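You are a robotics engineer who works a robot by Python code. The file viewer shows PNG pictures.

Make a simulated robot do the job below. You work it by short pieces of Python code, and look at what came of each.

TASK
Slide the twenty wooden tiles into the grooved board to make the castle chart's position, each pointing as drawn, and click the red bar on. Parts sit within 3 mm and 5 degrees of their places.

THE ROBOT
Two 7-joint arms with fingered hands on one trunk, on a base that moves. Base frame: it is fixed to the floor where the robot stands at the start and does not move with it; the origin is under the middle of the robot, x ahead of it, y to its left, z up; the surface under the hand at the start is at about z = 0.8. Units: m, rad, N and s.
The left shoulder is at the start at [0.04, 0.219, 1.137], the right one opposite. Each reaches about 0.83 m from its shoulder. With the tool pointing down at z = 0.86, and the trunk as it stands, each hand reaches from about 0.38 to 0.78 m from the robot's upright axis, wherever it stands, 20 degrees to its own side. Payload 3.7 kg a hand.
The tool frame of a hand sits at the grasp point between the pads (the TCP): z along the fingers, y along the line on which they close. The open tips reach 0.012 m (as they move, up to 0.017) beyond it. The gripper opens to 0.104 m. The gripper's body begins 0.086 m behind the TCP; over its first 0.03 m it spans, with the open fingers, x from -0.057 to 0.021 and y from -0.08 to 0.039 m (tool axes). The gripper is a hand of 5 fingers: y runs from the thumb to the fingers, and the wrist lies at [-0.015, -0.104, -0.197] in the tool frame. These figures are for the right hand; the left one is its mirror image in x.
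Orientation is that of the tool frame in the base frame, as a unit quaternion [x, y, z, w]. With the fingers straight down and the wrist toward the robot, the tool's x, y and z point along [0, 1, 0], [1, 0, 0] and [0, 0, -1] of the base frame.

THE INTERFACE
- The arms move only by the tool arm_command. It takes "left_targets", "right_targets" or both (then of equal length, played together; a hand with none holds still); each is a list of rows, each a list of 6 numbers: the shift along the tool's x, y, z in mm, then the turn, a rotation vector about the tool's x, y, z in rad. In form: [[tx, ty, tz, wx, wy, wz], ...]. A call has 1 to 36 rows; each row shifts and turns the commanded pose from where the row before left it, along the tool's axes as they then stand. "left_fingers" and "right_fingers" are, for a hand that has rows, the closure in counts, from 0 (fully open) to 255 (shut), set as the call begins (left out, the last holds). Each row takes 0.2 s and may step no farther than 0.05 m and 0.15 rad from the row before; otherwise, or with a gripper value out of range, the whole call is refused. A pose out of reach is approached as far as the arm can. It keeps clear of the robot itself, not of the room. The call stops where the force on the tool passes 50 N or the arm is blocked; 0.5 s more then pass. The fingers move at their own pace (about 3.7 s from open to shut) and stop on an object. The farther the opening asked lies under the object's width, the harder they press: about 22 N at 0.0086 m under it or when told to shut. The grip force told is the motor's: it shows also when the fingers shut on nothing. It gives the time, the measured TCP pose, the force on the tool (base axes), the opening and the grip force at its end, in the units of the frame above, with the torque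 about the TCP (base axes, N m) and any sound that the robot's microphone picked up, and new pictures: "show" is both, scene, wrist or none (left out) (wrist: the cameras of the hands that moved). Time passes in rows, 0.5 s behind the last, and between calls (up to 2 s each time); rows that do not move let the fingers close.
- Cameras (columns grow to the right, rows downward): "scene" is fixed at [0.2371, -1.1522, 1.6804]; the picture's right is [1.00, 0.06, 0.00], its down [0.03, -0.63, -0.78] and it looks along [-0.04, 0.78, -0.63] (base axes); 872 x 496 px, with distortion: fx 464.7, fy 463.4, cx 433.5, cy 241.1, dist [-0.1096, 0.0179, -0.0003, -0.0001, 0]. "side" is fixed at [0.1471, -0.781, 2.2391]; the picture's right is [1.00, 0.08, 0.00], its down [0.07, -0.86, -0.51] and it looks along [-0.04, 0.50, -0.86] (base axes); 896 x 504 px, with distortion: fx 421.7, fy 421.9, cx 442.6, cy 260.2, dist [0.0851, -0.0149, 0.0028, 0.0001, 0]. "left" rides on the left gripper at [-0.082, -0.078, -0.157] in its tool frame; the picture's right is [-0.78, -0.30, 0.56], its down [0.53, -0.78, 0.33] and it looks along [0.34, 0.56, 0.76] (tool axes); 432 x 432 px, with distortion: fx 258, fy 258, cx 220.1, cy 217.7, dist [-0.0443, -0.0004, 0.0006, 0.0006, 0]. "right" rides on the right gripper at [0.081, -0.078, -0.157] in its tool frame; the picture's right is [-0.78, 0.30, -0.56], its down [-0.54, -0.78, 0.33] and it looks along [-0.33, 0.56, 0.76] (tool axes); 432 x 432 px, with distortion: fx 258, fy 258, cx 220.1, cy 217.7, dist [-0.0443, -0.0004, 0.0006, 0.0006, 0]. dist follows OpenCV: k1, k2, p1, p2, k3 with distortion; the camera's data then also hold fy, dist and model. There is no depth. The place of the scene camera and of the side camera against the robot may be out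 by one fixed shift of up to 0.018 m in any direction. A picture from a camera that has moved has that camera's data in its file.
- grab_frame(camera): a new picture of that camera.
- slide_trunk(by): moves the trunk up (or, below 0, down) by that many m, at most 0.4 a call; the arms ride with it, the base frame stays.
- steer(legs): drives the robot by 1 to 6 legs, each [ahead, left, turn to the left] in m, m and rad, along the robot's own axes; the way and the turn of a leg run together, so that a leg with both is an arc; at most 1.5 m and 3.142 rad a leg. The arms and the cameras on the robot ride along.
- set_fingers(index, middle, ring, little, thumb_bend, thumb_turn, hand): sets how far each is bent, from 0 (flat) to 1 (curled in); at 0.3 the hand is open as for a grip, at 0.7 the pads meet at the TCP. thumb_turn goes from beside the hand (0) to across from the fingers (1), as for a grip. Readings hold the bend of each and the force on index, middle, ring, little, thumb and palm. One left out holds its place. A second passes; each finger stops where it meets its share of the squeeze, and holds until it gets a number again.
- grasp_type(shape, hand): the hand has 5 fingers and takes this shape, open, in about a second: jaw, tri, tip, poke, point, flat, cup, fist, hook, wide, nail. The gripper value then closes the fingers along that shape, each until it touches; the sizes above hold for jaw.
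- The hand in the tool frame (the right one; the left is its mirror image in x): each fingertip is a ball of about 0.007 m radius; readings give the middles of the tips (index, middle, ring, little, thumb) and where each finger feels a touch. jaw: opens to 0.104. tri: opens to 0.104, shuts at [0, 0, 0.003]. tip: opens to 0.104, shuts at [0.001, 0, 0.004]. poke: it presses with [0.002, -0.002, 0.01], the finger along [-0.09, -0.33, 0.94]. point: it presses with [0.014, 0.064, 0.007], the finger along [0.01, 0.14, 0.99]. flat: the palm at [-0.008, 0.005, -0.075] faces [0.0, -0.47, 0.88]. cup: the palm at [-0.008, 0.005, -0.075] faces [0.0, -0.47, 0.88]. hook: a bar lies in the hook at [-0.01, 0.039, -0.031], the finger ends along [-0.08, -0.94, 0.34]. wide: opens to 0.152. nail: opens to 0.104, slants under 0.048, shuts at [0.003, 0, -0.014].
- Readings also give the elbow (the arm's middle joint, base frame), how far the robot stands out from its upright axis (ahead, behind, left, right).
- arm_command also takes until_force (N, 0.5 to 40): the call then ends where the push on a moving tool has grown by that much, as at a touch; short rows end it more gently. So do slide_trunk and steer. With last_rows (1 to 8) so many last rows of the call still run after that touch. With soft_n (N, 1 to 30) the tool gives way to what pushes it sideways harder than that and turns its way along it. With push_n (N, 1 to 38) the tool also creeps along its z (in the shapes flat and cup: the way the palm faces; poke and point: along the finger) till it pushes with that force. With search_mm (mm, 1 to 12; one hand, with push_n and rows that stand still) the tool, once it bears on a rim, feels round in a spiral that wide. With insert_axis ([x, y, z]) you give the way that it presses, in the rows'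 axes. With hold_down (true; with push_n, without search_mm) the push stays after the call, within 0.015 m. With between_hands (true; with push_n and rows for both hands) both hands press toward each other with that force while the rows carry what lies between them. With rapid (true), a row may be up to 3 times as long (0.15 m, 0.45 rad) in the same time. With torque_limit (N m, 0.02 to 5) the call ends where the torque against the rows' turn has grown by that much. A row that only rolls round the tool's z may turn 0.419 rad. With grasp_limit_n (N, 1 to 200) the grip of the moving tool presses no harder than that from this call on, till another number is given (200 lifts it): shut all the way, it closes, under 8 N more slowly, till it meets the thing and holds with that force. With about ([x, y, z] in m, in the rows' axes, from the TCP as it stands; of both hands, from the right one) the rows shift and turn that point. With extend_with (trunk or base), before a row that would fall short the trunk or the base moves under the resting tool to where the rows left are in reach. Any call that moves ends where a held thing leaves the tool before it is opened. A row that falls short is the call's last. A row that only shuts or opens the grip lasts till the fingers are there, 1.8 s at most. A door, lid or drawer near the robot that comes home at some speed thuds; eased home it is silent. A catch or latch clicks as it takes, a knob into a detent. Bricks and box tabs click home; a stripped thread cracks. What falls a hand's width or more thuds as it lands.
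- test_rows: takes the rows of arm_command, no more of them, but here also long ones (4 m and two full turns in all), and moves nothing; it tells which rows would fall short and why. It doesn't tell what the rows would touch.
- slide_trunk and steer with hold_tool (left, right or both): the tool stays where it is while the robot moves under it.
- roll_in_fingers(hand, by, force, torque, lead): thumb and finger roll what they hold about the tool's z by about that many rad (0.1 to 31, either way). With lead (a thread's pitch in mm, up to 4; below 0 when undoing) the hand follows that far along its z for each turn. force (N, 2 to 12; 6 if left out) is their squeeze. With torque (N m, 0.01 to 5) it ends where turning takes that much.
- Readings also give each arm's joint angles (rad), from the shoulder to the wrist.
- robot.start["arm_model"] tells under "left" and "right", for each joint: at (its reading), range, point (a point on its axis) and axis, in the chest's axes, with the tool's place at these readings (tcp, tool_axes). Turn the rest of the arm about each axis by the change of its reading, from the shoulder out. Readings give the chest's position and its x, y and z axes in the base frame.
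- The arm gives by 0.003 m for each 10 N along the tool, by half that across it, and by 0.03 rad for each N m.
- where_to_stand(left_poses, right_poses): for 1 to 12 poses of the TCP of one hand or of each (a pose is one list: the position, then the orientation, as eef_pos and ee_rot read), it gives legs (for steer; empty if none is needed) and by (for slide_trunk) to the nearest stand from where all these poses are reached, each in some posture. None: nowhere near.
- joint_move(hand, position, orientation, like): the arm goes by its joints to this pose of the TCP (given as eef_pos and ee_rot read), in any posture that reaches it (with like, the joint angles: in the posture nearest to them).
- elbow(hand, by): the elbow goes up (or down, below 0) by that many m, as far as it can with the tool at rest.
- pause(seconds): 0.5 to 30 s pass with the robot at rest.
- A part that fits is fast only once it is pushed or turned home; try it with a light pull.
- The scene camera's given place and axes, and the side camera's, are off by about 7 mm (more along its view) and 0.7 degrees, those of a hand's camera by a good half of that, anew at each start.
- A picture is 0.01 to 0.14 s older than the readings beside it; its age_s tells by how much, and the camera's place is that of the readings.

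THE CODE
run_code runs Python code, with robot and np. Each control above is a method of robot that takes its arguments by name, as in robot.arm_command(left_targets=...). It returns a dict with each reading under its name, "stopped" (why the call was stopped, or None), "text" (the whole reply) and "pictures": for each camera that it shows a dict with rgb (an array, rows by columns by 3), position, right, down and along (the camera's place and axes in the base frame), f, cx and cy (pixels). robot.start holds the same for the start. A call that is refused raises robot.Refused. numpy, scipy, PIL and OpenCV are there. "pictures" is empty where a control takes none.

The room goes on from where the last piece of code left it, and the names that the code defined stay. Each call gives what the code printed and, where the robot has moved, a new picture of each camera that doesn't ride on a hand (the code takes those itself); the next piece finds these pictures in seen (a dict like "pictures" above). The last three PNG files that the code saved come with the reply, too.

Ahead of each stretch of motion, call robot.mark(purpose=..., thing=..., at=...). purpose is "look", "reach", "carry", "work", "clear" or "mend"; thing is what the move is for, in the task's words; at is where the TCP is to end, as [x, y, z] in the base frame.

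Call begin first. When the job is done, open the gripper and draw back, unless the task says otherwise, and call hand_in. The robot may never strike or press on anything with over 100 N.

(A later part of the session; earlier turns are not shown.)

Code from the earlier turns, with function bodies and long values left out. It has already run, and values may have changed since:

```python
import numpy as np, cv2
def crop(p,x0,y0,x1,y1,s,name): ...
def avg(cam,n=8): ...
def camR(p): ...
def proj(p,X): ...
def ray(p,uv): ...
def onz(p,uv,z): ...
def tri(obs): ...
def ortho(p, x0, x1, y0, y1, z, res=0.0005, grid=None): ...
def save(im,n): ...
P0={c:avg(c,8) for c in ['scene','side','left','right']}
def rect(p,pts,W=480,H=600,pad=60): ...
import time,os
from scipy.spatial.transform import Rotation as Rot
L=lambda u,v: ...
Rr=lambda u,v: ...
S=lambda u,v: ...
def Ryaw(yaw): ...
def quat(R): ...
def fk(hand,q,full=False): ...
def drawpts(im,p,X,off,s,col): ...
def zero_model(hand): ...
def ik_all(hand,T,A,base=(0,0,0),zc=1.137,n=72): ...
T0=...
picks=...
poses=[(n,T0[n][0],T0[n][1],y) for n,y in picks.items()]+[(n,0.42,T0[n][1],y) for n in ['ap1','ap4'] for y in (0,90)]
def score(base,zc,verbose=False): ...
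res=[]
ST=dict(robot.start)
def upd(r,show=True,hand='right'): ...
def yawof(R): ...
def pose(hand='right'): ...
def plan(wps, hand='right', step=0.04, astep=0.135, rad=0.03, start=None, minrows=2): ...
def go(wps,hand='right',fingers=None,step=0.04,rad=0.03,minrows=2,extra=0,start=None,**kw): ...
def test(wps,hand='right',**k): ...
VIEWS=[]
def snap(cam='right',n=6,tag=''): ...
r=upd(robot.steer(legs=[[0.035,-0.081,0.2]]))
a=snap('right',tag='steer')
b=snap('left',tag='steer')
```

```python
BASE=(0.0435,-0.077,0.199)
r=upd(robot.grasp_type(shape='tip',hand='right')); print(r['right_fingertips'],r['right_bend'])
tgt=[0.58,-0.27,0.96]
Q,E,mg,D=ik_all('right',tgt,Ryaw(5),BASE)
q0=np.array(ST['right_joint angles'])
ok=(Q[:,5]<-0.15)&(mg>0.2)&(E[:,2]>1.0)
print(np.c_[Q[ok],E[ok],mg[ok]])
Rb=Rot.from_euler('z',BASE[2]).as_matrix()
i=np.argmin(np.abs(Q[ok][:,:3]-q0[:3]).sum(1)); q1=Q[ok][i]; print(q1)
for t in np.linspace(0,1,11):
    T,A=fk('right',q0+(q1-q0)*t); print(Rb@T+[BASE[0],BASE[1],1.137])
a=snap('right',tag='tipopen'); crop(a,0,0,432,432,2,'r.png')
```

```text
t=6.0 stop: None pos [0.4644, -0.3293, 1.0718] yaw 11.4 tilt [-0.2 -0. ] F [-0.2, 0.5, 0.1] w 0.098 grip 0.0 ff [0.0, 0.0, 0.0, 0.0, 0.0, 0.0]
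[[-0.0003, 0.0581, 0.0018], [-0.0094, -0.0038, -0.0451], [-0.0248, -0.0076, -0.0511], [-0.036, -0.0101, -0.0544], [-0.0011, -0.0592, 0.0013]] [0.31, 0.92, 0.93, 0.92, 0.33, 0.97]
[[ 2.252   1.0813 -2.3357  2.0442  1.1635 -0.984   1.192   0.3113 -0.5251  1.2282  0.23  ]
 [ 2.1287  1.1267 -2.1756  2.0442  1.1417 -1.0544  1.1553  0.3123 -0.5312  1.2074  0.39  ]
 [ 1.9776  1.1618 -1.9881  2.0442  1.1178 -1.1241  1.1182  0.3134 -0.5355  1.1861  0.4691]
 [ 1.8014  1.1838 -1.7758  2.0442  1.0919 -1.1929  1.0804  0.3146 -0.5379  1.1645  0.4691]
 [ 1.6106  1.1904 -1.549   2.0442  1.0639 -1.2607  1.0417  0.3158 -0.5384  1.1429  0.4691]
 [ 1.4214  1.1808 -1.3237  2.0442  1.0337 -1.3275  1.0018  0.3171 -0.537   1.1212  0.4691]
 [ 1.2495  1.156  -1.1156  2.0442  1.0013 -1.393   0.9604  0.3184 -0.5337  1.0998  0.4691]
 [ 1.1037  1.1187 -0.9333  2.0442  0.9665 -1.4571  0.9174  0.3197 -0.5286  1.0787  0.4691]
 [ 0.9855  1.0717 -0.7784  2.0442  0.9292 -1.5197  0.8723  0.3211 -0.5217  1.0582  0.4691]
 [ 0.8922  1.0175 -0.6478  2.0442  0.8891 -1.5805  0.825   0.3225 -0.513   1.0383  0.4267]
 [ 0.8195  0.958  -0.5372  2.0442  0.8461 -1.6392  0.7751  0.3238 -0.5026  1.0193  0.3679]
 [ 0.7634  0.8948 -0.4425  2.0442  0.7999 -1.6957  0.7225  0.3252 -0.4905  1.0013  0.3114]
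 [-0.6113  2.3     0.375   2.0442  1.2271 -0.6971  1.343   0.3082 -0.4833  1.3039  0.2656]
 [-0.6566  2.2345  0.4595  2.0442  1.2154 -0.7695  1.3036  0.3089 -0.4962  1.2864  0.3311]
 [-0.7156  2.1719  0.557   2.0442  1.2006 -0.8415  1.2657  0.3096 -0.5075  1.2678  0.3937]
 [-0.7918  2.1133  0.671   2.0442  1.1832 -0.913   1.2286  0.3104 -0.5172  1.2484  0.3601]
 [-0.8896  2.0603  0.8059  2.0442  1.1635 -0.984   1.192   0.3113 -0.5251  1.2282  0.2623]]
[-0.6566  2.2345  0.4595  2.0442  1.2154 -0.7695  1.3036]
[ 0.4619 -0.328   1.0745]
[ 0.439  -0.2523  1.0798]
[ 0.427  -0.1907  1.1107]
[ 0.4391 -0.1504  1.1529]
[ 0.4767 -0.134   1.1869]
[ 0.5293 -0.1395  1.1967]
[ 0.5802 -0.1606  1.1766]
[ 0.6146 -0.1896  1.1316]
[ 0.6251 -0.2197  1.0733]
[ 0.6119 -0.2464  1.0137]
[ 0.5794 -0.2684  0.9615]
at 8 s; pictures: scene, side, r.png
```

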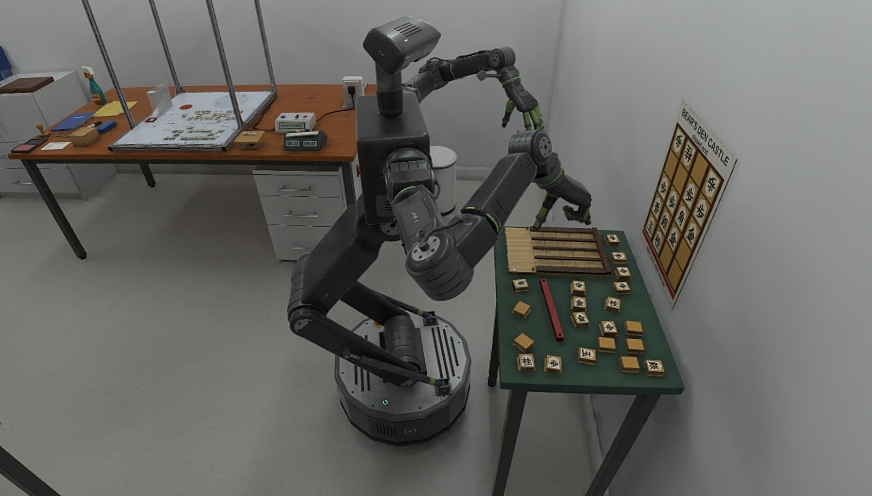

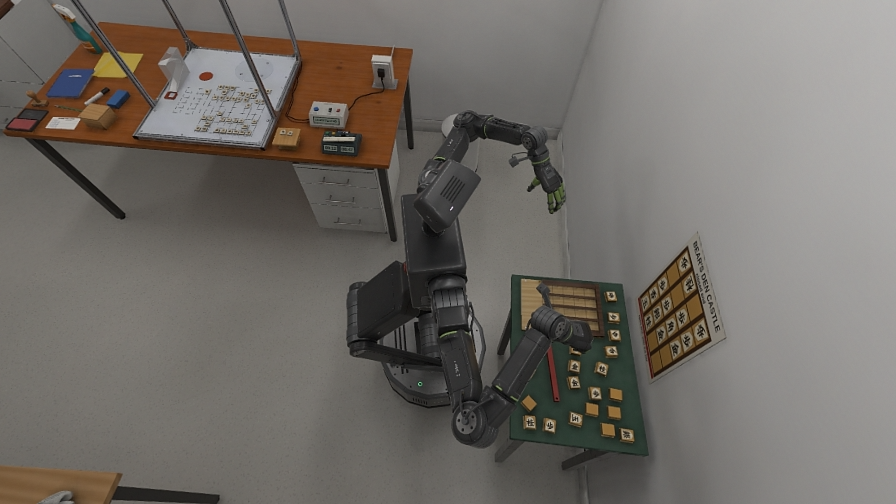

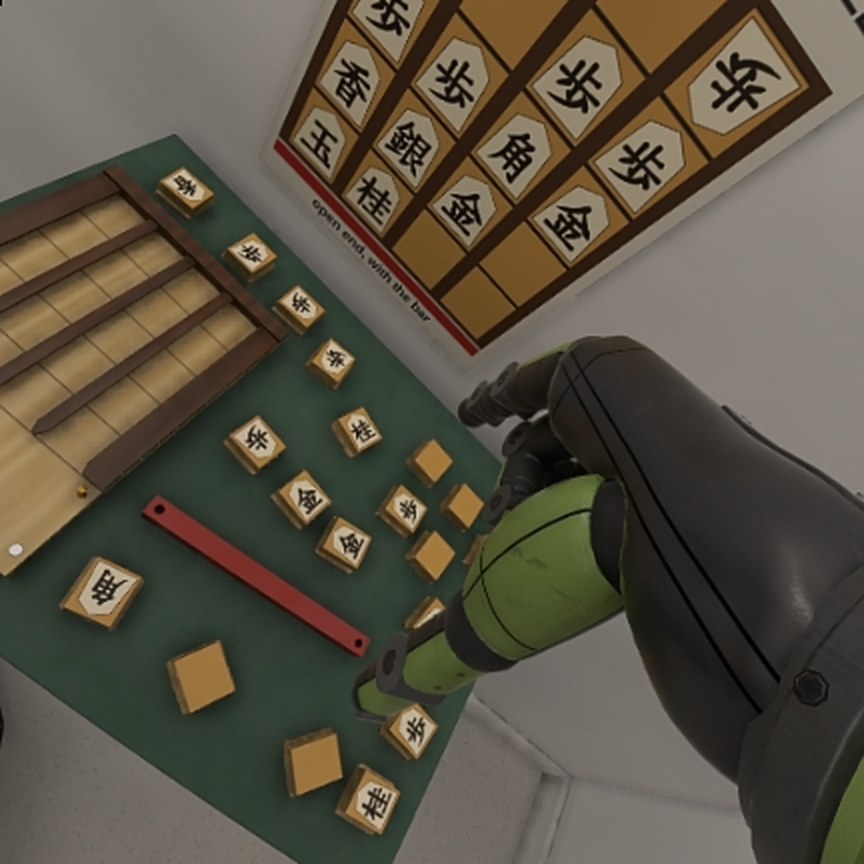

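```python
q1=np.array([0.9855,1.0717,-0.7784,2.0442,0.9292,-1.5197,0.8723])
path=np.array([Rb@fk('right',q0+(q1-q0)*t)[0]+[BASE[0],BASE[1],1.137] for t in np.linspace(0,1,11)]); print(path)
assert path[:,0].max()<0.66
robot.mark(purpose='reach',thing='wooden tile (pawn)',at=[0.686,-0.252,0.808])
try:
    r=upd(robot.joint_move(hand='right',position=tgt,orientation=[float(x) for x in quat(Ryaw(5))],like=[float(x) for x in q1])); print(r['text'])
    a=snap('right',tag='j1'); crop(a,0,0,432,432,2.5,'r.png')
except robot.Refused as e: print('refused',e)
```

```text
[[ 0.4619 -0.328   1.0745]
 [ 0.4508 -0.2409  1.0986]
 [ 0.4471 -0.1846  1.1652]
 [ 0.4651 -0.1747  1.2461]
 [ 0.5085 -0.2065  1.306 ]
 [ 0.5688 -0.2579  1.3192]
 [ 0.6279 -0.3024  1.2797]
 [ 0.6663 -0.3222  1.2011]
 [ 0.6706 -0.3151  1.1075]
 [ 0.6389 -0.2919  1.0223]
 [ 0.5794 -0.2685  0.9616]]
Traceback (most recent call last):
  File "code12", line 4, in <module>
    assert path[:,0].max()<0.66
           ^^^^^^^^^^^^^^^^^^^^
AssertionError
at 8 s; pictures: none, as the robot has not moved
```

```python
print('chart corner',tri([(VIEWS[-1],(474/2,352/2)),(VIEWS[-2],(428/2,80/2))]))
tgt=[0.55,-0.28,0.97]
Q,E,mg,D=ik_all('right',tgt,Ryaw(5),BASE)
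ok=(Q[:,5]<-0.15)&(mg>0.2)&(E[:,2]>1.0)&(Q[:,1]<1.57)
q1=Q[ok][np.argmin(np.abs(E[ok][:,2]-1.09))]; print(q1)
path=np.array([Rb@fk('right',q0+(q1-q0)*t)[0]+[BASE[0],BASE[1],1.137] for t in np.linspace(0,1,11)]); print(path[:,0].max())
assert path[:,0].max()<0.67
robot.mark(purpose='reach',thing='wooden tile (pawn)',at=[0.686,-0.252,0.808])
try:
    r=upd(robot.joint_move(hand='right',position=tgt,orientation=[float(x) for x in quat(Ryaw(5))],like=[float(x) for x in q1])); print(r['text'])
    a=snap('right',tag='j1'); crop(a,0,0,432,432,2.5,'r.png')
except robot.Refused as e: print('refused',e)
```

```text
chart corner (array([ 0.7628, -0.3458,  0.8741]), [array([-0.21,  0.29]), array([-0.3 , -0.06])])
[ 1.0397  1.1897 -0.8385  2.1573  1.0039 -1.4958  0.9419]
0.6437500272503158
t=13.8 stop: None pos [0.5507, -0.2813, 0.9698] yaw 5.3 tilt [-0.3  0.1] F [0.1, 0.1, 0.0] w 0.0979 grip 0.0 ff [0.0, 0.0, 0.0, 0.0, 0.0, 0.0]
time_s: 13.8
left_eef_pos: [0.4163, 0.1931, 1.0464]
left_ee_rot: [0.935, 0.355, 0.0, 0.001]
left_contact_force: [-0.2, 0.4, 0.1]
left_wrist_torque: [0.0, -0.03, 0.02]
left_width: 0.1037
left_grasp_force: 0.1
left_shape: jaw
left_bend: [0.3, 0.3, 0.3, 0.3, 0.3, 0.97]
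left_finger forces: [0.0, 0.1, 0.0, 0.1, 0.0, 0.1]
left_fingertips: [[-0.006, 0.0582, 0.0032], [0.0102, 0.0587, 0.0043], [0.028, 0.0601, -0.0008], [0.043, 0.0564, -0.0187], [0.0002, -0.059, 0.0022]]
left_joint angles: [1.494, 1.1, -1.098, 2.007, 1.789, -1.309, -0.115]
left_elbow: [0.1426, 0.4491, 1.1312]
right_eef_pos: [0.5507, -0.2813, 0.9698]
right_ee_rot: [0.674, 0.739, -0.001, -0.003]
right_contact_force: [0.1, 0.1, 0.0]
right_wrist_torque: [-0.04, 0.01, 0.01]
right_width: 0.0979
right_grasp_force: 0.0
right_shape: tip
right_bend: [0.31, 0.93, 0.95, 0.96, 0.3, 0.97]
right_finger forces: [0.0, 0.0, 0.0, 0.0, 0.0, 0.0]
right_fingertips: [[-0.0003, 0.0581, 0.0018], [-0.0088, -0.0038, -0.0469], [-0.0254, -0.0067, -0.0549], [-0.0362, -0.0085, -0.062], [-0.0003, -0.0593, 0.0013]]
right_joint angles: [1.0, 1.183, -0.785, 2.162, 1.007, -1.511, 0.929]
right_elbow: [0.2995, -0.5418, 1.077]
trunk travel left (down, up): [-0.374, 0.098]
robot x, y, heading: [0.0431, -0.0769, 0.199]
stands out: [0.524, 0.361, 0.567, 0.583]
chest position: [0.0441, -0.0756, 1.1369]
chest axes: [[0.9802, 0.198, -0.0014], [-0.198, 0.9802, 0.0002], [0.0014, 0.0001, 1.0]]
at 15 s; pictures: scene, side, r.png
```

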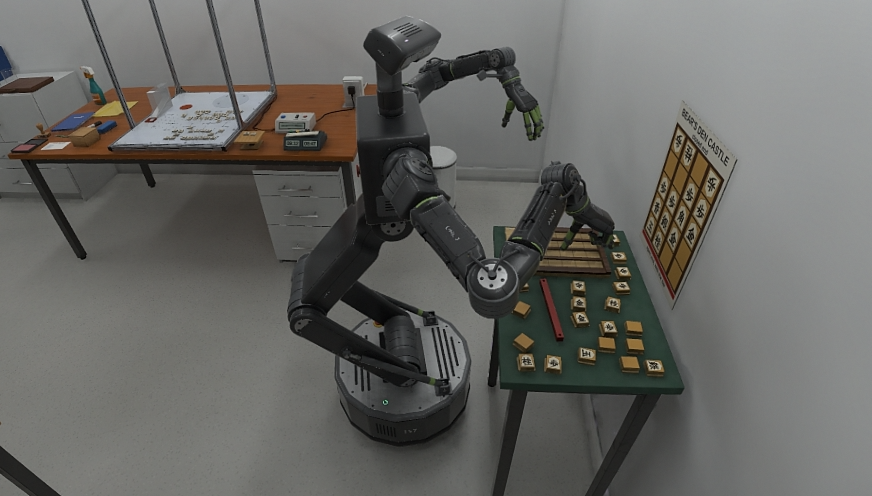

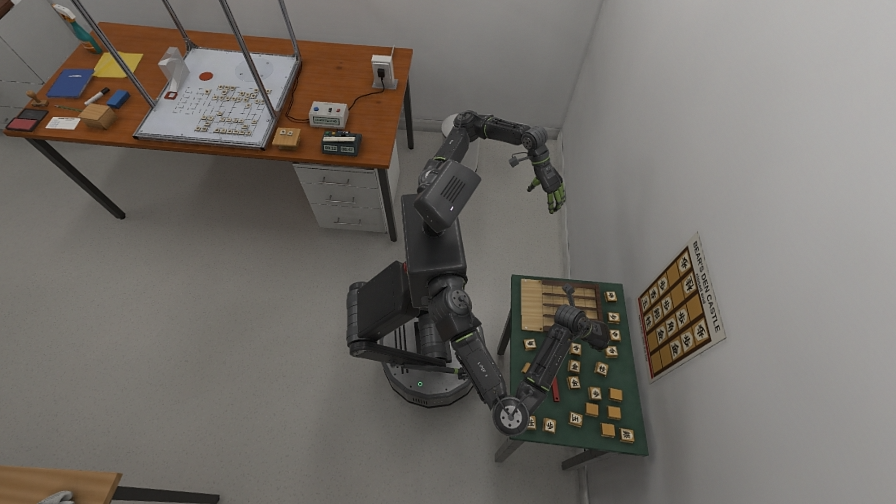

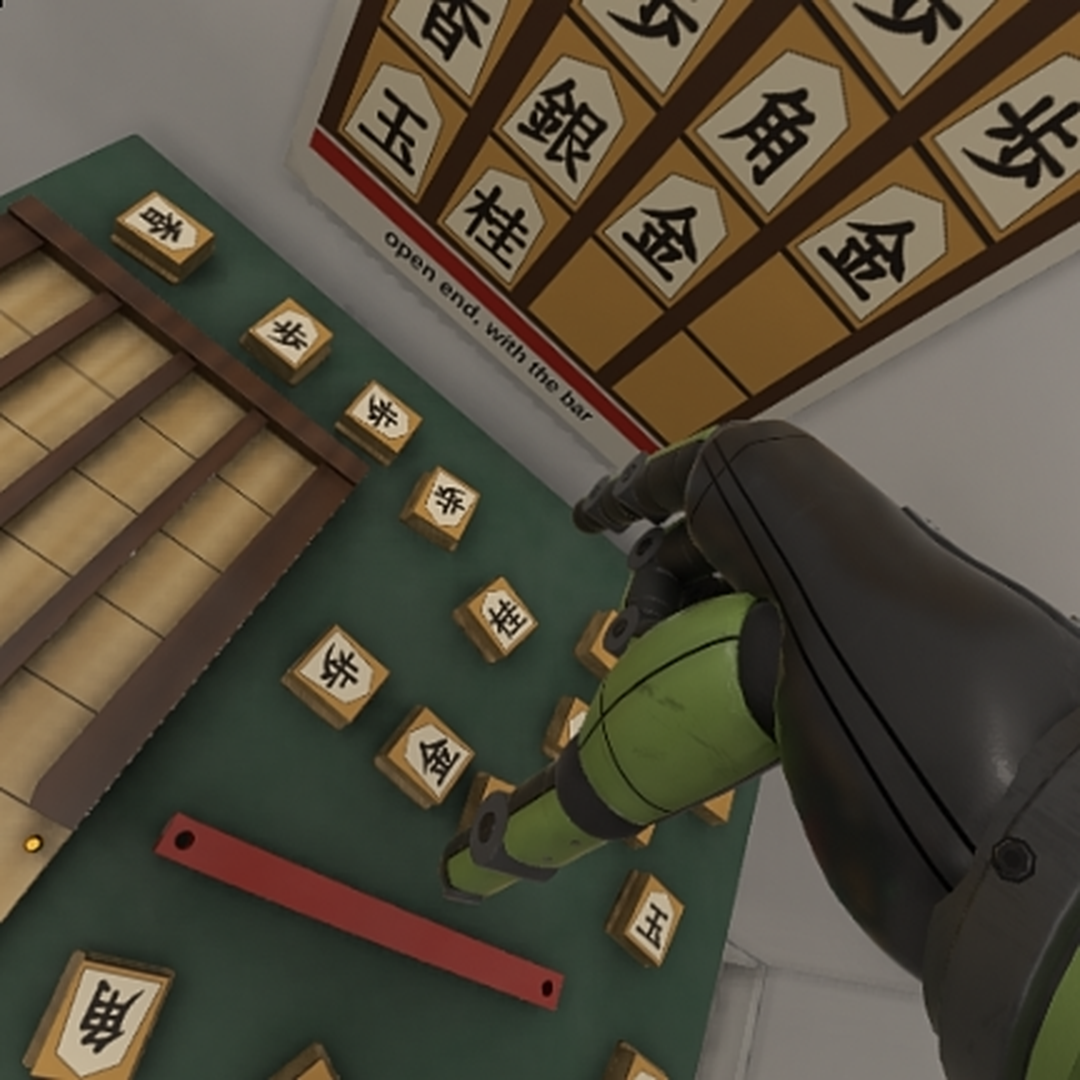

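```python
for v in VIEWS:
    if v['cam']=='right': print(v['tag'],v['R'].T@(v['position']-v['tcp']),(camR(v)@v['R']).ravel())
CMD={'right':(np.array(tgt),Ryaw(5))}
LOG=[]
def mv(wps,**kw):
    r=go(wps,'right',start=CMD['right'],**kw)
    p,y=wps[-1]
    if r['stopped'] is None:
        CMD['right']=(np.array(p,float),Ryaw(y))
        pm,Rm=pose(); e=(pm-p)*1000; er=np.degrees(Rot.from_matrix(Rm@Ryaw(y).T).as_rotvec())
        LOG.append(np.r_[p,y,e,er]); print('    err mm',np.round(e,1),'deg',np.round(er,2),'q',ST['right_joint angles'],'chest z',ST['chest position'][2])
    else:
        CMD['right']=(pose()[0],Ryaw(y) if abs((yawof(pose()[1])-y+180)%360-180)<1.5 else pose()[1])
    print('    tips',np.round(np.array(ST['right_fingertips'])[[0,4]]*1000,1).tolist())
    return r
mv([([0.686,-0.252,0.89],5),([0.686,-0.252,0.85],5)],fingers=113,rad=0.05)
a=snap('right',tag='h_p4'); crop(a,0,0,432,432,2.5,'r.png')
```

```text
start [ 0.081  -0.0792 -0.1568] [-0.7764  0.2939 -0.5575 -0.5332 -0.778   0.3325 -0.336   0.5553  0.7608]
steer [ 0.0806 -0.0791 -0.1575] [-0.7758  0.2951 -0.5579 -0.5346 -0.7769  0.3326 -0.3352  0.5562  0.7605]
tipopen [ 0.0808 -0.0786 -0.1566] [-0.7767  0.2969 -0.5556 -0.5353 -0.776   0.3336 -0.3321  0.5565  0.7616]
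j1 [ 0.082  -0.0786 -0.1576] [-0.777   0.293  -0.5572 -0.5334 -0.7766  0.3352 -0.3346  0.5577  0.7596]
t=19.3 stop: None pos [0.6871, -0.2526, 0.8499] yaw 5.3 tilt [-0.3  0.1] F [0.2, 0.4, -0.1] w 0.0587 grip 0.1 ff [0.1, 0.0, 0.1, 0.1, 0.0, 0.1]
    {"right joints allow a turn about the tool's z of": [2.094, -1.745]}
    err mm [ 1.1 -0.6 -0.1] deg [0.15 0.33 0.27] q [0.965, 0.833, -0.942, 1.545, 0.764, -1.199, 0.719] chest z 1.1357
    tips [[0.4, 35.3, 3.6], [0.8, -35.6, 2.8]]
at 19 s; pictures: scene, side, r.png
```

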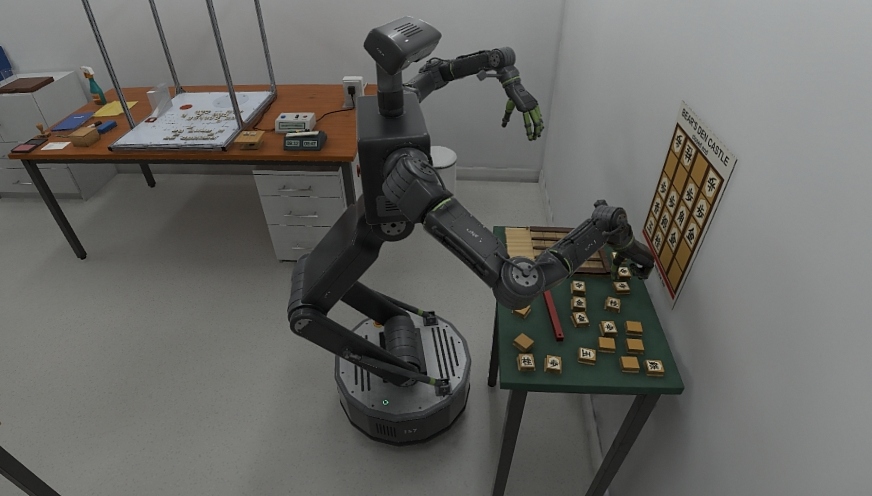

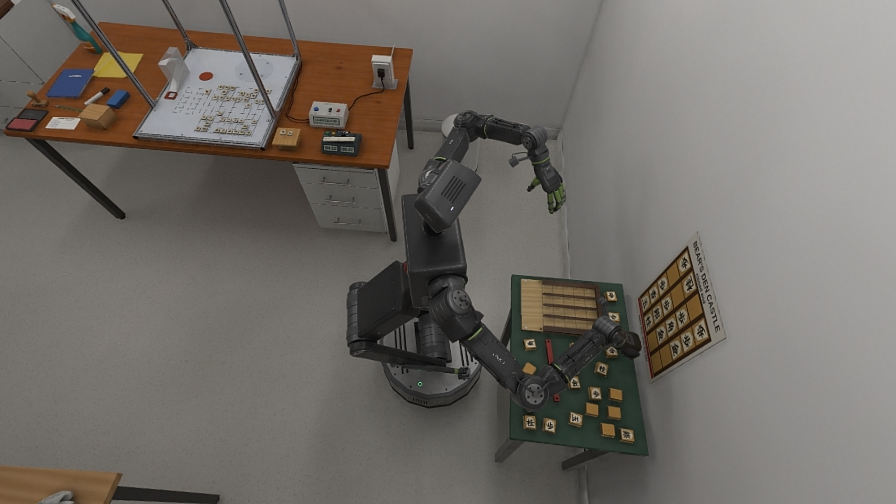

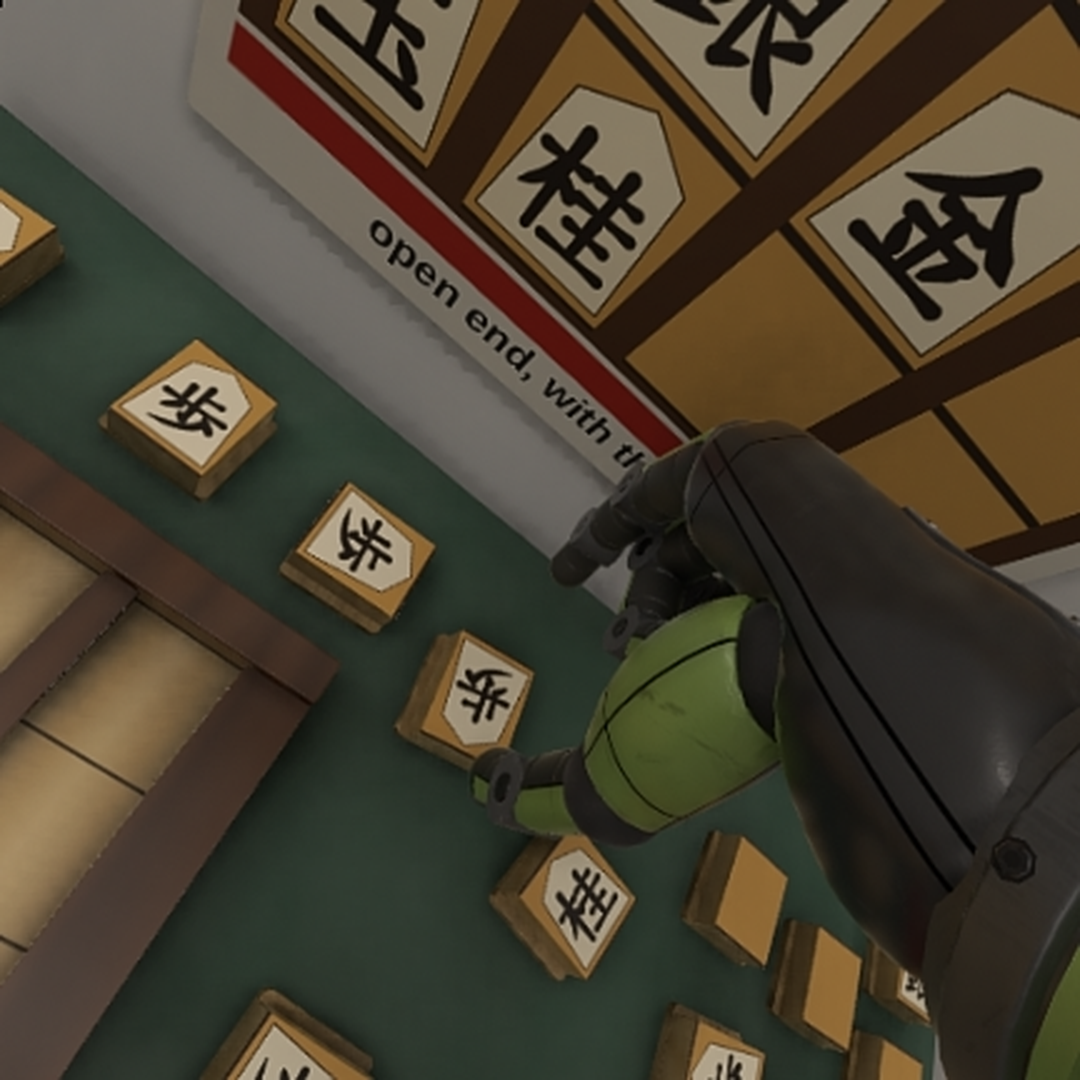

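```python
def zoom(p,x0,y0,x1,y1,s): return cv2.resize(p['rgb'][y0:y1,x0:x1],None,fx=s,fy=s,interpolation=cv2.INTER_CUBIC)
def gam(im,g=0.7): return (255*(im/255.)**g).astype(np.uint8)
def drawtips(im,p,off,s):
    for t in p['tips'][[0,4]]:
        X=p['tcp']+p['R']@t; u,v=proj(p,X); d=np.linalg.norm(X-p['position'])
        cv2.circle(im,(int((u-off[0]+.5)*s),int((v-off[1]+.5)*s)),int(258*0.007/d*s),(255,0,0),1)
im=gam(zoom(a,100,180,270,345,7)); drawtips(im,a,(100,180),7); save(im,'r.png')
b=VIEWS[-2]
im=gam(zoom(b,100,180,280,375,6)); drawtips(im,b,(100,180),6); save(im,'l.png')
s1=snap('scene',tag='h_p4'); s2=snap('left',tag='h_p4')
save(np.hstack([gam(zoom(s1,580,210,690,320,6)),gam(zoom(s2,170,0,280,110,6))]),'s.png')
```

```text
at 19 s; pictures: r.png, l.png, s.png
```

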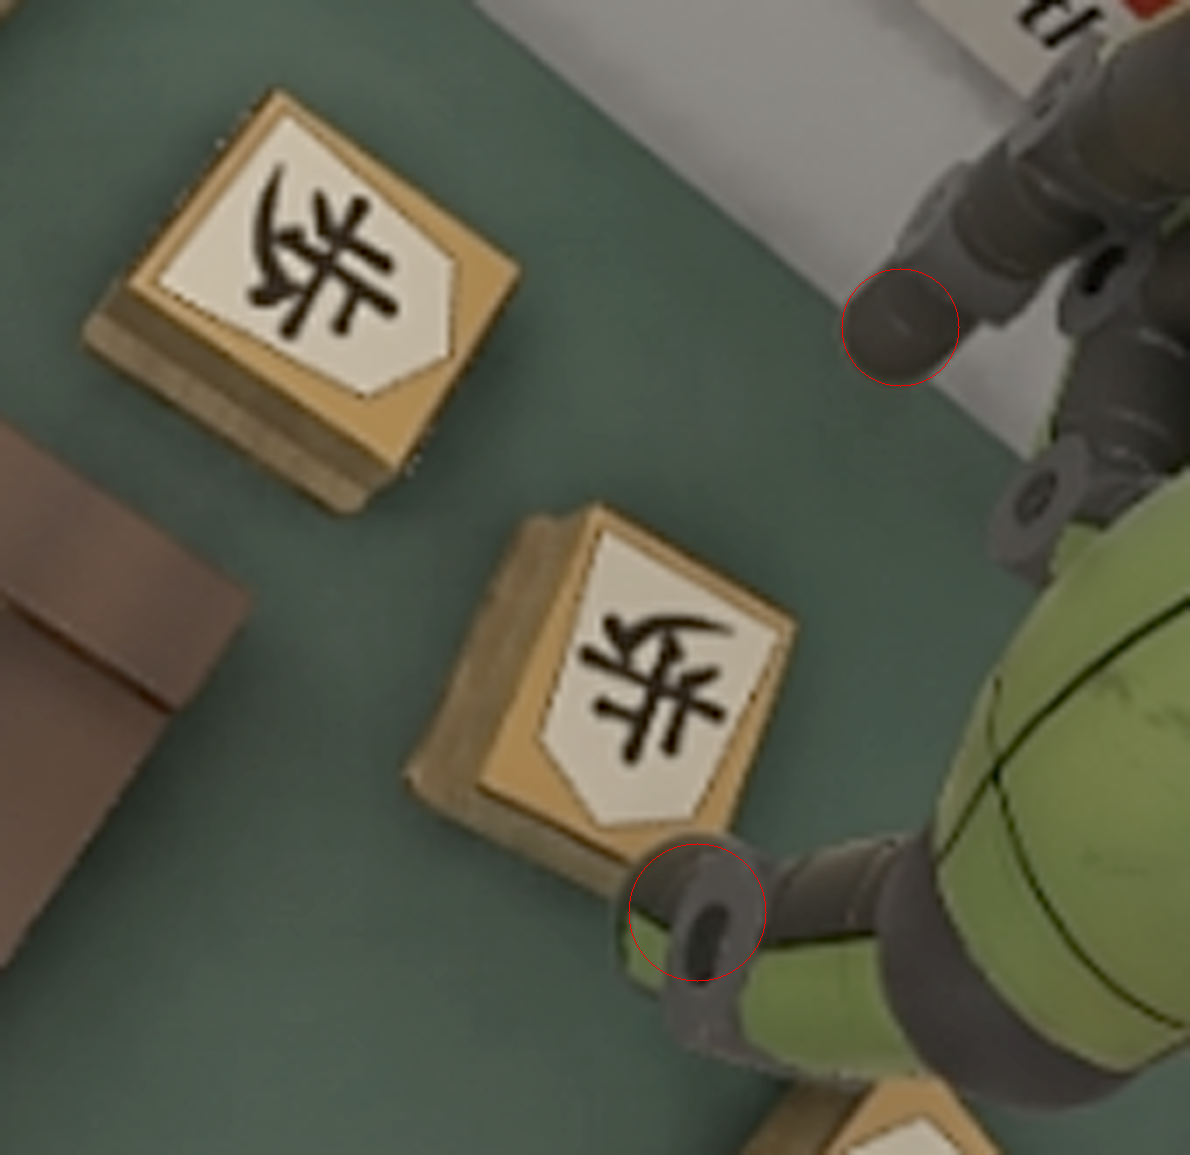

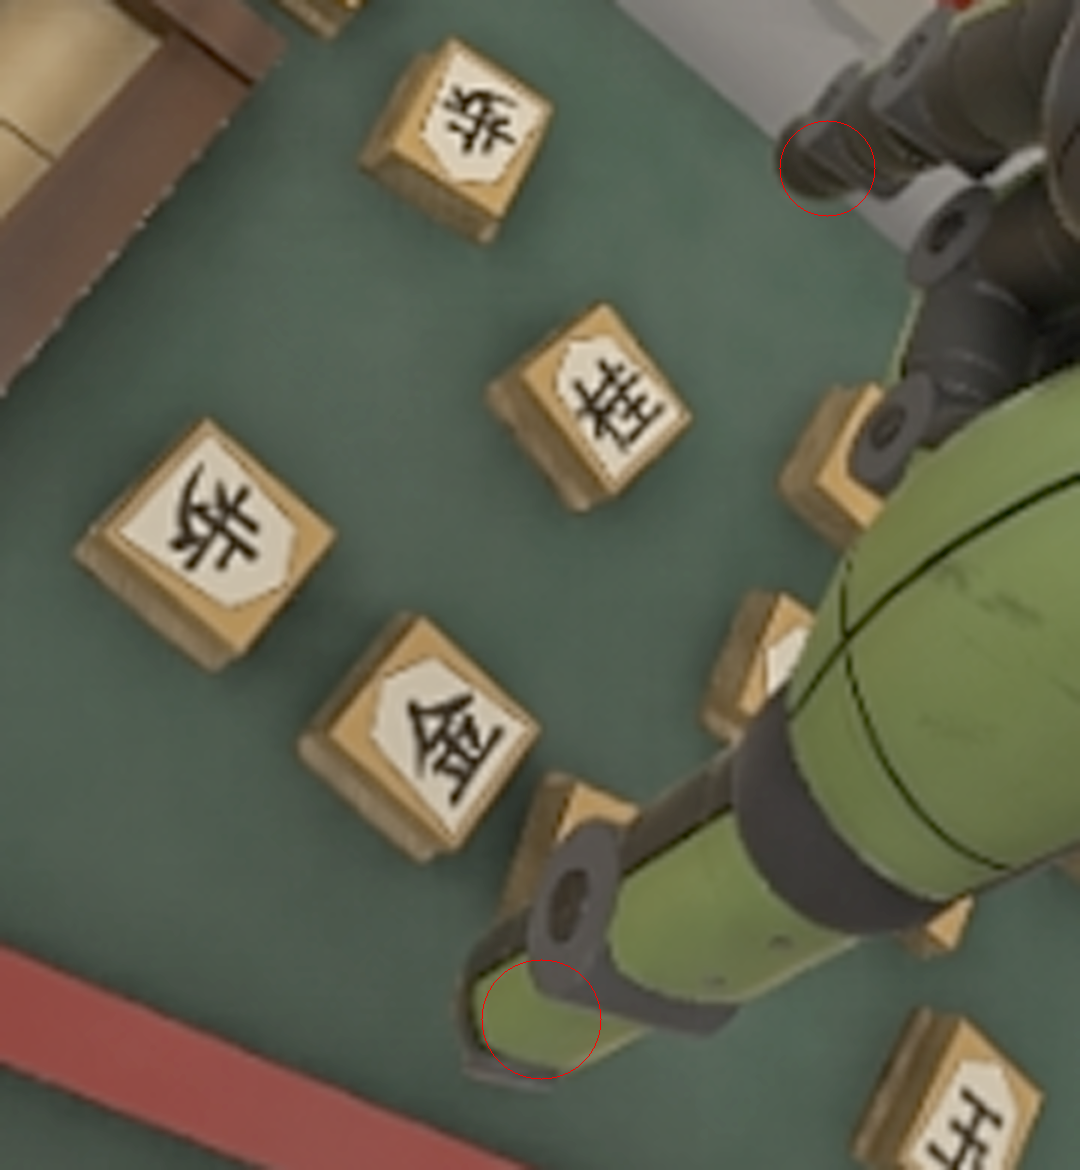

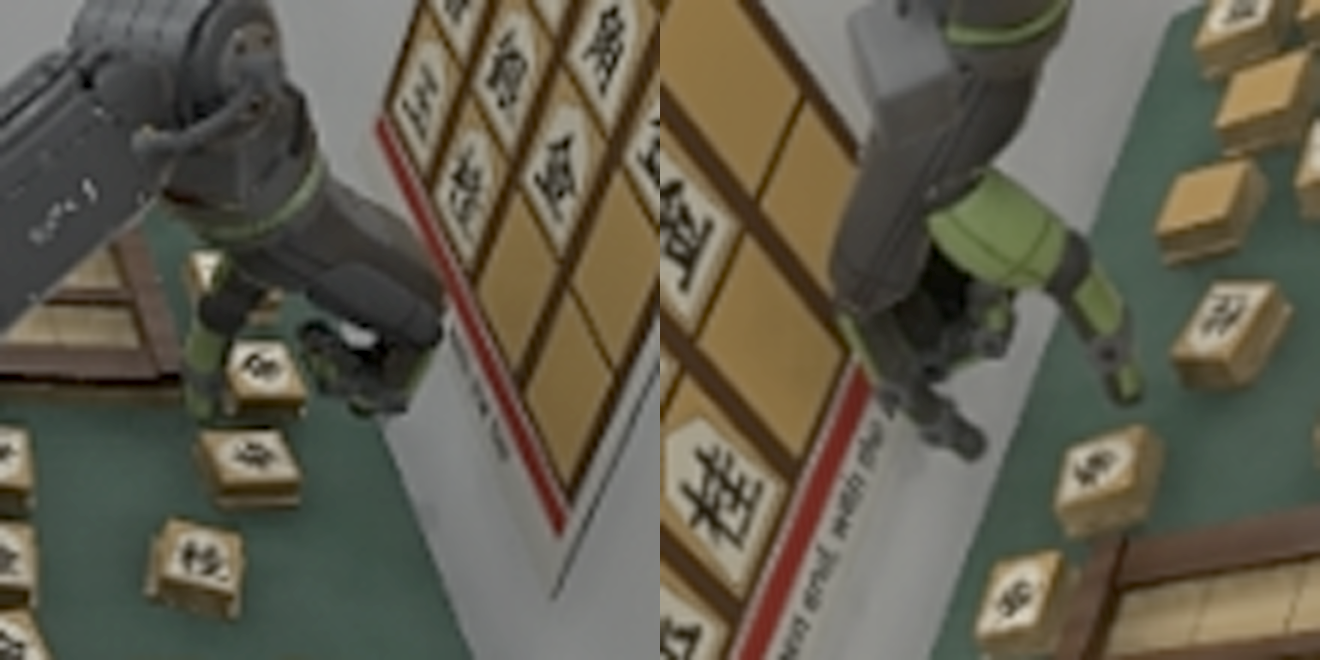

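```python
from scipy.ndimage import map_coordinates, gaussian_filter1d
PAR={'l':0.038,'w':0.032,'zt':0.809,'bx':0.462,'by':-0.099,'ba':-0.6,'zf':0.803,'zr':0.811,'tr':0.003,'pitch':0.0435,'rw':0.0052,'cell':0.0385,'apron':0.078,'bw':0.103,
     'rx':0.484,'ry':-0.333,'ra':4.3,'rl':0.204,'rwid':0.016,'rz':0.807}
for n,(x,y,an) in T0.items():
    if not n.startswith('ap'): PAR[n+'.x']=x; PAR[n+'.y']=y; PAR[n+'.a']=an
TILES=[n for n in T0 if not n.startswith('ap')]
for c in ['left','right','scene','side']:
    for k in range(6): PAR['%s.%d'%(c,k)]=0.
def corr(v,Pm=None,own=True):
    Pm=PAR if Pm is None else Pm
    d=np.array([Pm['%s.%d'%(v['cam'],k)]+(Pm.get('v%d.%d'%(v.get('id',-1),k),0) if own else 0) for k in range(6)])
    R=camR(v); U,_,Vt=np.linalg.svd(R); R=U@Vt
    R2=cv2.Rodrigues(d[3:])[0].T@R
    q=dict(v); q['position']=v['position']+R.T@d[:3]; q['right'],q['down'],q['along']=R2
    return q
def place2(x,y,an,loc,z):
    c,s=np.cos(np.radians(an)),np.sin(np.radians(an)); loc=np.asarray(loc,float)
    return np.c_[x+c*loc[:,0]-s*loc[:,1],y+s*loc[:,0]+c*loc[:,1],np.zeros(len(loc))+z]
def rectpts(x,y,an,l,w,z,nl=6,nw=6,f=0.72):
    tl=np.linspace(-f,f,nl)*l/2; tw=np.linspace(-f,f,nw)*w/2
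    loc=[(l/2,t) for t in tw]+[(-l/2,t) for t in tw]+[(t,w/2) for t in tl]+[(t,-w/2) for t in tl]
    nr=[(1,0)]*nw+[(-1,0)]*nw+[(0,1)]*nl+[(0,-1)]*nl
    return place2(x,y,an,loc,z),place2(0,0,an,nr,0)
def feats(obj,Pm,campos):
    # returns points, normals (bright side -> dark side), kind
    if obj in TILES:
        X,N=rectpts(Pm[obj+'.x'],Pm[obj+'.y'],Pm[obj+'.a'],Pm['l'],Pm['w'],Pm['zt']); return X,N,'e'
    if obj=='bar':
        X,N=rectpts(Pm['rx'],Pm['ry'],Pm['ra'],Pm['rwid'],Pm['rl'],Pm['rz'],3,14,0.6); return X,N,'r'
    B=lambda loc,z: place2(Pm['bx'],Pm['by'],Pm['ba'],loc,z); Nn=lambda nr: place2(0,0,Pm['ba'],nr,0)
    if obj=='lines':
        loc=[(k*Pm['cell'],(1.5-j)*Pm['pitch']+d) for k in range(5) for j in range(4) for d in (-0.007,0,0.007)]
        return B(loc,Pm['zf']),Nn([(1,0)]*len(loc)),'l'
    if obj=='rails':
        loc=[];nr=[]
        for j in range(4):
            for sg in (1,-1):
                for xx in np.arange(0.025,0.18,0.0193):
                    loc.append((xx,(1.5-j)*Pm['pitch']+sg*(Pm['pitch']/2-Pm['rw']))); nr.append((0,sg))
        X=B(loc,Pm['zr']); N=Nn(nr); X[((campos-X)*N).sum(1)<0,2]-=Pm['tr']; return X,N,'w'
    if obj=='apron':
        loc=[(-Pm['apron'],t) for t in np.linspace(-0.09,0.09,14)]+[(t,sg*Pm['bw']) for sg in (1,-1) for t in np.linspace(-0.07,-0.02,6)]
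        nr=[(-1,0)]*14+[(0,1)]*6+[(0,-1)]*6
        return B(loc,Pm['zf']),Nn(nr),'w'
def measure(p,X,N,kind,r):
    Tn=np.cross(N,[0,0,1.]); u=proj(p,X); t=proj(p,X+Tn*1e-3)-u; t/=np.linalg.norm(t,axis=1,keepdims=True)+1e-12
    n=np.c_[t[:,1],-t[:,0]]; n*=np.sign(((proj(p,X+N*1e-3)-u)*n).sum(1))[:,None]
    ss=np.arange(-r-2,r+2.01,0.1); H,W=p['rgb'].shape[:2]
    G=u[:,None,None,:]+n[:,None,None,:]*ss[None,:,None,None]+t[:,None,None,:]*np.array([-1,0,1.])[None,None,:,None]
    img=p['rgb'].astype(np.float32)
    pr=np.stack([map_coordinates(img[...,c],[G[...,1],G[...,0]],order=1,mode='nearest').mean(2) for c in range(3)],-1)
    if kind=='l': g=gaussian_filter1d(pr[...,0],7,axis=1,order=2)*100
    else: g=-gaussian_filter1d(pr[...,0],5,axis=1,order=1)*10
    g[:,:20]=-1e3; g[:,-20:]=-1e3
    k=g.argmax(1); ii=np.arange(len(k)); gm=g[ii,k]
    ins=pr[ii,np.maximum(k-14,0)]; out=pr[ii,np.minimum(k+16,len(ss)-1)]
    ok=(k>20)&(k<len(ss)-21)&(u[:,0]>3)&(u[:,0]<W-4)&(u[:,1]>3)&(u[:,1]<H-4)&(ins[:,0]>ins[:,1]*1.02)&(ins[:,0]>70)
    if kind=='l': ok&=(gm>5)&(out[:,0]>70)
    elif kind=='r': ok&=(gm>10)&(ins[:,0]>1.6*ins[:,1])
    else: ok&=gm>10
    return u+n*ss[k][:,None],n,ok
def handmask(v,q):
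    if v['cam'] not in('left','right'): return np.ones(len(q),bool)
    poly=np.array([(432,432),(365,432),(365,385),(315,340),(305,315),(255,342),(225,335),(228,300),(240,250),(248,210),(275,170),(320,162),(432,245)],np.float32)
    if v['cam']=='left': poly[:,0]=440-poly[:,0]
    ok=np.array([cv2.pointPolygonTest(poly,(float(a),float(b)),False)<0 for a,b in q])
    for t,b0,rr in [(v['tips'][0],(280,190),16),(v['tips'][4],(240,315),22)]:
        a0=proj(v,v['tcp']+v['R']@t); b0=np.array(b0,float)
        if v['cam']=='left': b0[0]=440-b0[0]
        s=np.clip(((q-a0)@(b0-a0))/((b0-a0)@(b0-a0)),0,1); ok&=np.linalg.norm(q-a0-s[:,None]*(b0-a0),axis=1)>rr
    return ok
def collect(views,r):
    obs=[]
    for v in views:
        p=corr(v)
        for o in v['objs']:
            X,N,kind=feats(o,PAR,v['position']); q,n,ok=measure(p,X,N,kind,r if v['cam'] in('left','right') else min(r,2.5)); ok&=handmask(v,q)
            if ok.sum()>=(10 if o in TILES else 5): obs.append((v,o,ok,q[ok],n[ok]))
    return obs
SIG={}
def sigma(k):
    if k[0]=='v' and k[1].isdigit(): return (0,0.0004 if int(k[-1])<3 else 0.0015)
    c=k.split('.')[0]
    if c in('left','right'): return (0,0.0025 if int(k[-1])<3 else 0.005)
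    if c in('scene','side'): return (0,0.012 if int(k[-1])<3 else 0.01)
    if k=='tr': return (0.003,0.001)
    return (PAR[k],10 if (k.endswith('.a') or k in('ba','ra')) else 0.02)
def solve(obs,keys,iters=3):
    pri=np.array([sigma(k) for k in keys])
    def res(Pm,sel=None):
        cs={}; out=[]
        for i,(v,o,ok,q,n) in enumerate(obs):
            if sel is not None and not sel(v,o): out.append(base[i]); continue
            if v['id'] not in cs: cs[v['id']]=corr(v,Pm)
            out.append(((proj(cs[v['id']],feats(o,Pm,v['position'])[0][ok])-q)*n).sum(1))
        return out
    for it in range(iters):
        base=res(PAR); r0=np.concatenate(base); J=np.zeros((len(r0),len(keys)))
        for j,k in enumerate(keys):
            Pm=dict(PAR); h=pri[j,1]*1e-3; Pm[k]+=h; c=k.split('.')[0]
            sel=(lambda v,o:o==c) if c in TILES else (lambda v,o:v['cam']==c or 'v%d'%v['id']==c) if '.' in k else None
            J[:,j]=(np.concatenate(res(Pm,sel))-r0)/h*pri[j,1]
        x0=(np.array([PAR[k] for k in keys])-pri[:,0])/pri[:,1]; dx=np.zeros(len(keys))
        for sc in (2,1,0.6,0.4,0.4):
            w=1/(1+((r0+J@dx)/sc)**2)/0.6**2
            Hh=(J*w[:,None]).T@J+np.eye(len(keys)); dx=-np.linalg.solve(Hh,J.T@(w*r0)+x0)
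        for j,k in enumerate(keys): PAR[k]+=dx[j]*pri[j,1]
    r0=np.concatenate(res(PAR)); SIG.update(zip(keys,np.sqrt(np.diag(np.linalg.inv(Hh)))*pri[:,1]))
    return len(r0),np.median(np.abs(r0)),(np.abs(r0)>1).mean()
BV=[]
def addview(v,objs):
    v['id']=len(BV); v['objs']=list(objs); BV.append(v)
    if v['cam'] in('left','right'):
        for k in range(6): PAR['v%d.%d'%(v['id'],k)]=0.
ALL=TILES+['bar','lines','rails','apron']
for v in VIEWS:
    if v['cam'] in('left','right') and not (v['cam']=='left' and v['tag']=='h_p4'): addview(v,ALL)
def keysof(views):
    cams={v['cam'] for v in views}; ids={'v%d'%v['id'] for v in views}
    return [k for k in PAR if '.' not in k or k.split('.')[0] in set(TILES)|cams|ids]
t=time.time()
for r in (3.5,3,2,1.5): print(solve(collect(BV,r),keysof(BV),1),time.time()-t)
def report():
    print({k:(round(PAR[k]*(1 if k in('ba','ra') else 1000),2),round(SIG[k]*(1 if k in('ba','ra') else 1000),2)) for k in PAR if '.' not in k}.__repr__().replace('np.float64',''))
    for c in ['left','right']: print(c,np.array([PAR['%s.%d'%(c,k)] for k in range(6)])*1000,np.array([SIG['%s.%d'%(c,k)] for k in range(6)])*1000)
report()
for n in TILES: print(n,np.round([PAR[n+'.x']*1000,PAR[n+'.y']*1000,PAR[n+'.a']],1))
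def overlay(v,box=None,s=3,objs=None):
    p=corr(v); H,W=v['rgb'].shape[:2]; box=box or (0,0,W,H); im=gam(zoom(v,*box,s))
    for o in (objs or v['objs']): drawpts(im,p,feats(o,PAR,v['position'])[0],box[:2],s,(255,0,255))
    return im
save(overlay(BV[1],(0,20,290,350),4),'r.png'); save(overlay(BV[-1],None,3),'l.png')
```

```text
(2543, np.float64(0.10440495721033494), np.float64(0.06920959496657492)) 1.2415895462036133
(2823, np.float64(0.09611068819981523), np.float64(0.03365214311016649)) 2.466074228286743
(2803, np.float64(0.09771590415606851), np.float64(0.011416339636104174)) 3.59281063079834
(2796, np.float64(0.09902452880085738), np.float64(0.004649499284692418)) 4.714425802230835
{'l': ((35.82), (0.09)), 'w': ((31.04), (0.09)), 'zt': ((813.66), (1.86)), 'bx': ((457.57), (1.07)), 'by': ((-100.32), (0.95)), 'ba': ((-1.23), (0.12)), 'zf': ((809.36), (1.88)), 'zr': ((816.56), (1.89)), 'tr': ((3.81), (0.48)), 'pitch': ((43.06), (0.09)), 'rw': ((5.12), (0.1)), 'cell': ((38.23), (0.08)), 'apron': ((75.0), (0.24)), 'bw': ((101.89), (0.25)), 'rx': ((476.91), (1.28)), 'ry': ((-332.13), (1.1)), 'ra': ((4.36), (0.16)), 'rl': ((204.05), (0.55)), 'rwid': ((15.98), (0.15)), 'rz': ((813.43), (1.91))}
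left [ 1.7201  0.2337 -1.8377 -7.3997  4.5109 -4.0259] [1.3127 1.2245 1.5445 1.7029 1.7976 2.003 ]
right [-2.4067  0.6495 -1.5978 -3.8697  4.6092  0.4683] [1.3306 1.2674 1.5153 1.564  1.4317 1.8644]
lance [706.2 -45.4 -85.4]
p2 [ 704.2 -127.3  178.9]
p3 [ 699.1 -194.7  -89.2]
p4 [ 678.1 -253.   185.6]
n5 [ 640.1 -315.5   71.3]
p6 [ 561.7 -255.7  -97.7]
g7 [ 551.6 -315.7   80. ]
g8 [ 544.9 -369.2   98.3]
p9 [ 609.1 -397.5   91. ]
king [ 539.1 -481.1  -10.8]
silver [ 687.7 -511.7   -3.7]
p12 [ 457.5 -506.7   81. ]
n13 [ 397.  -503.1   91.2]
bishop [ 406.7 -250.9  191.3]
b1 [ 400.6 -336.7  -32. ]
b2 [ 397.1 -442.8   45.8]
b3 [ 672.3 -394.3   -7. ]
b4 [ 659.1 -450.3   -3.8]
b5 [ 641. -506.   -1.]
b6 [ 592.2 -447.2   -6.7]
at 19 s; pictures: r.png, l.png
```

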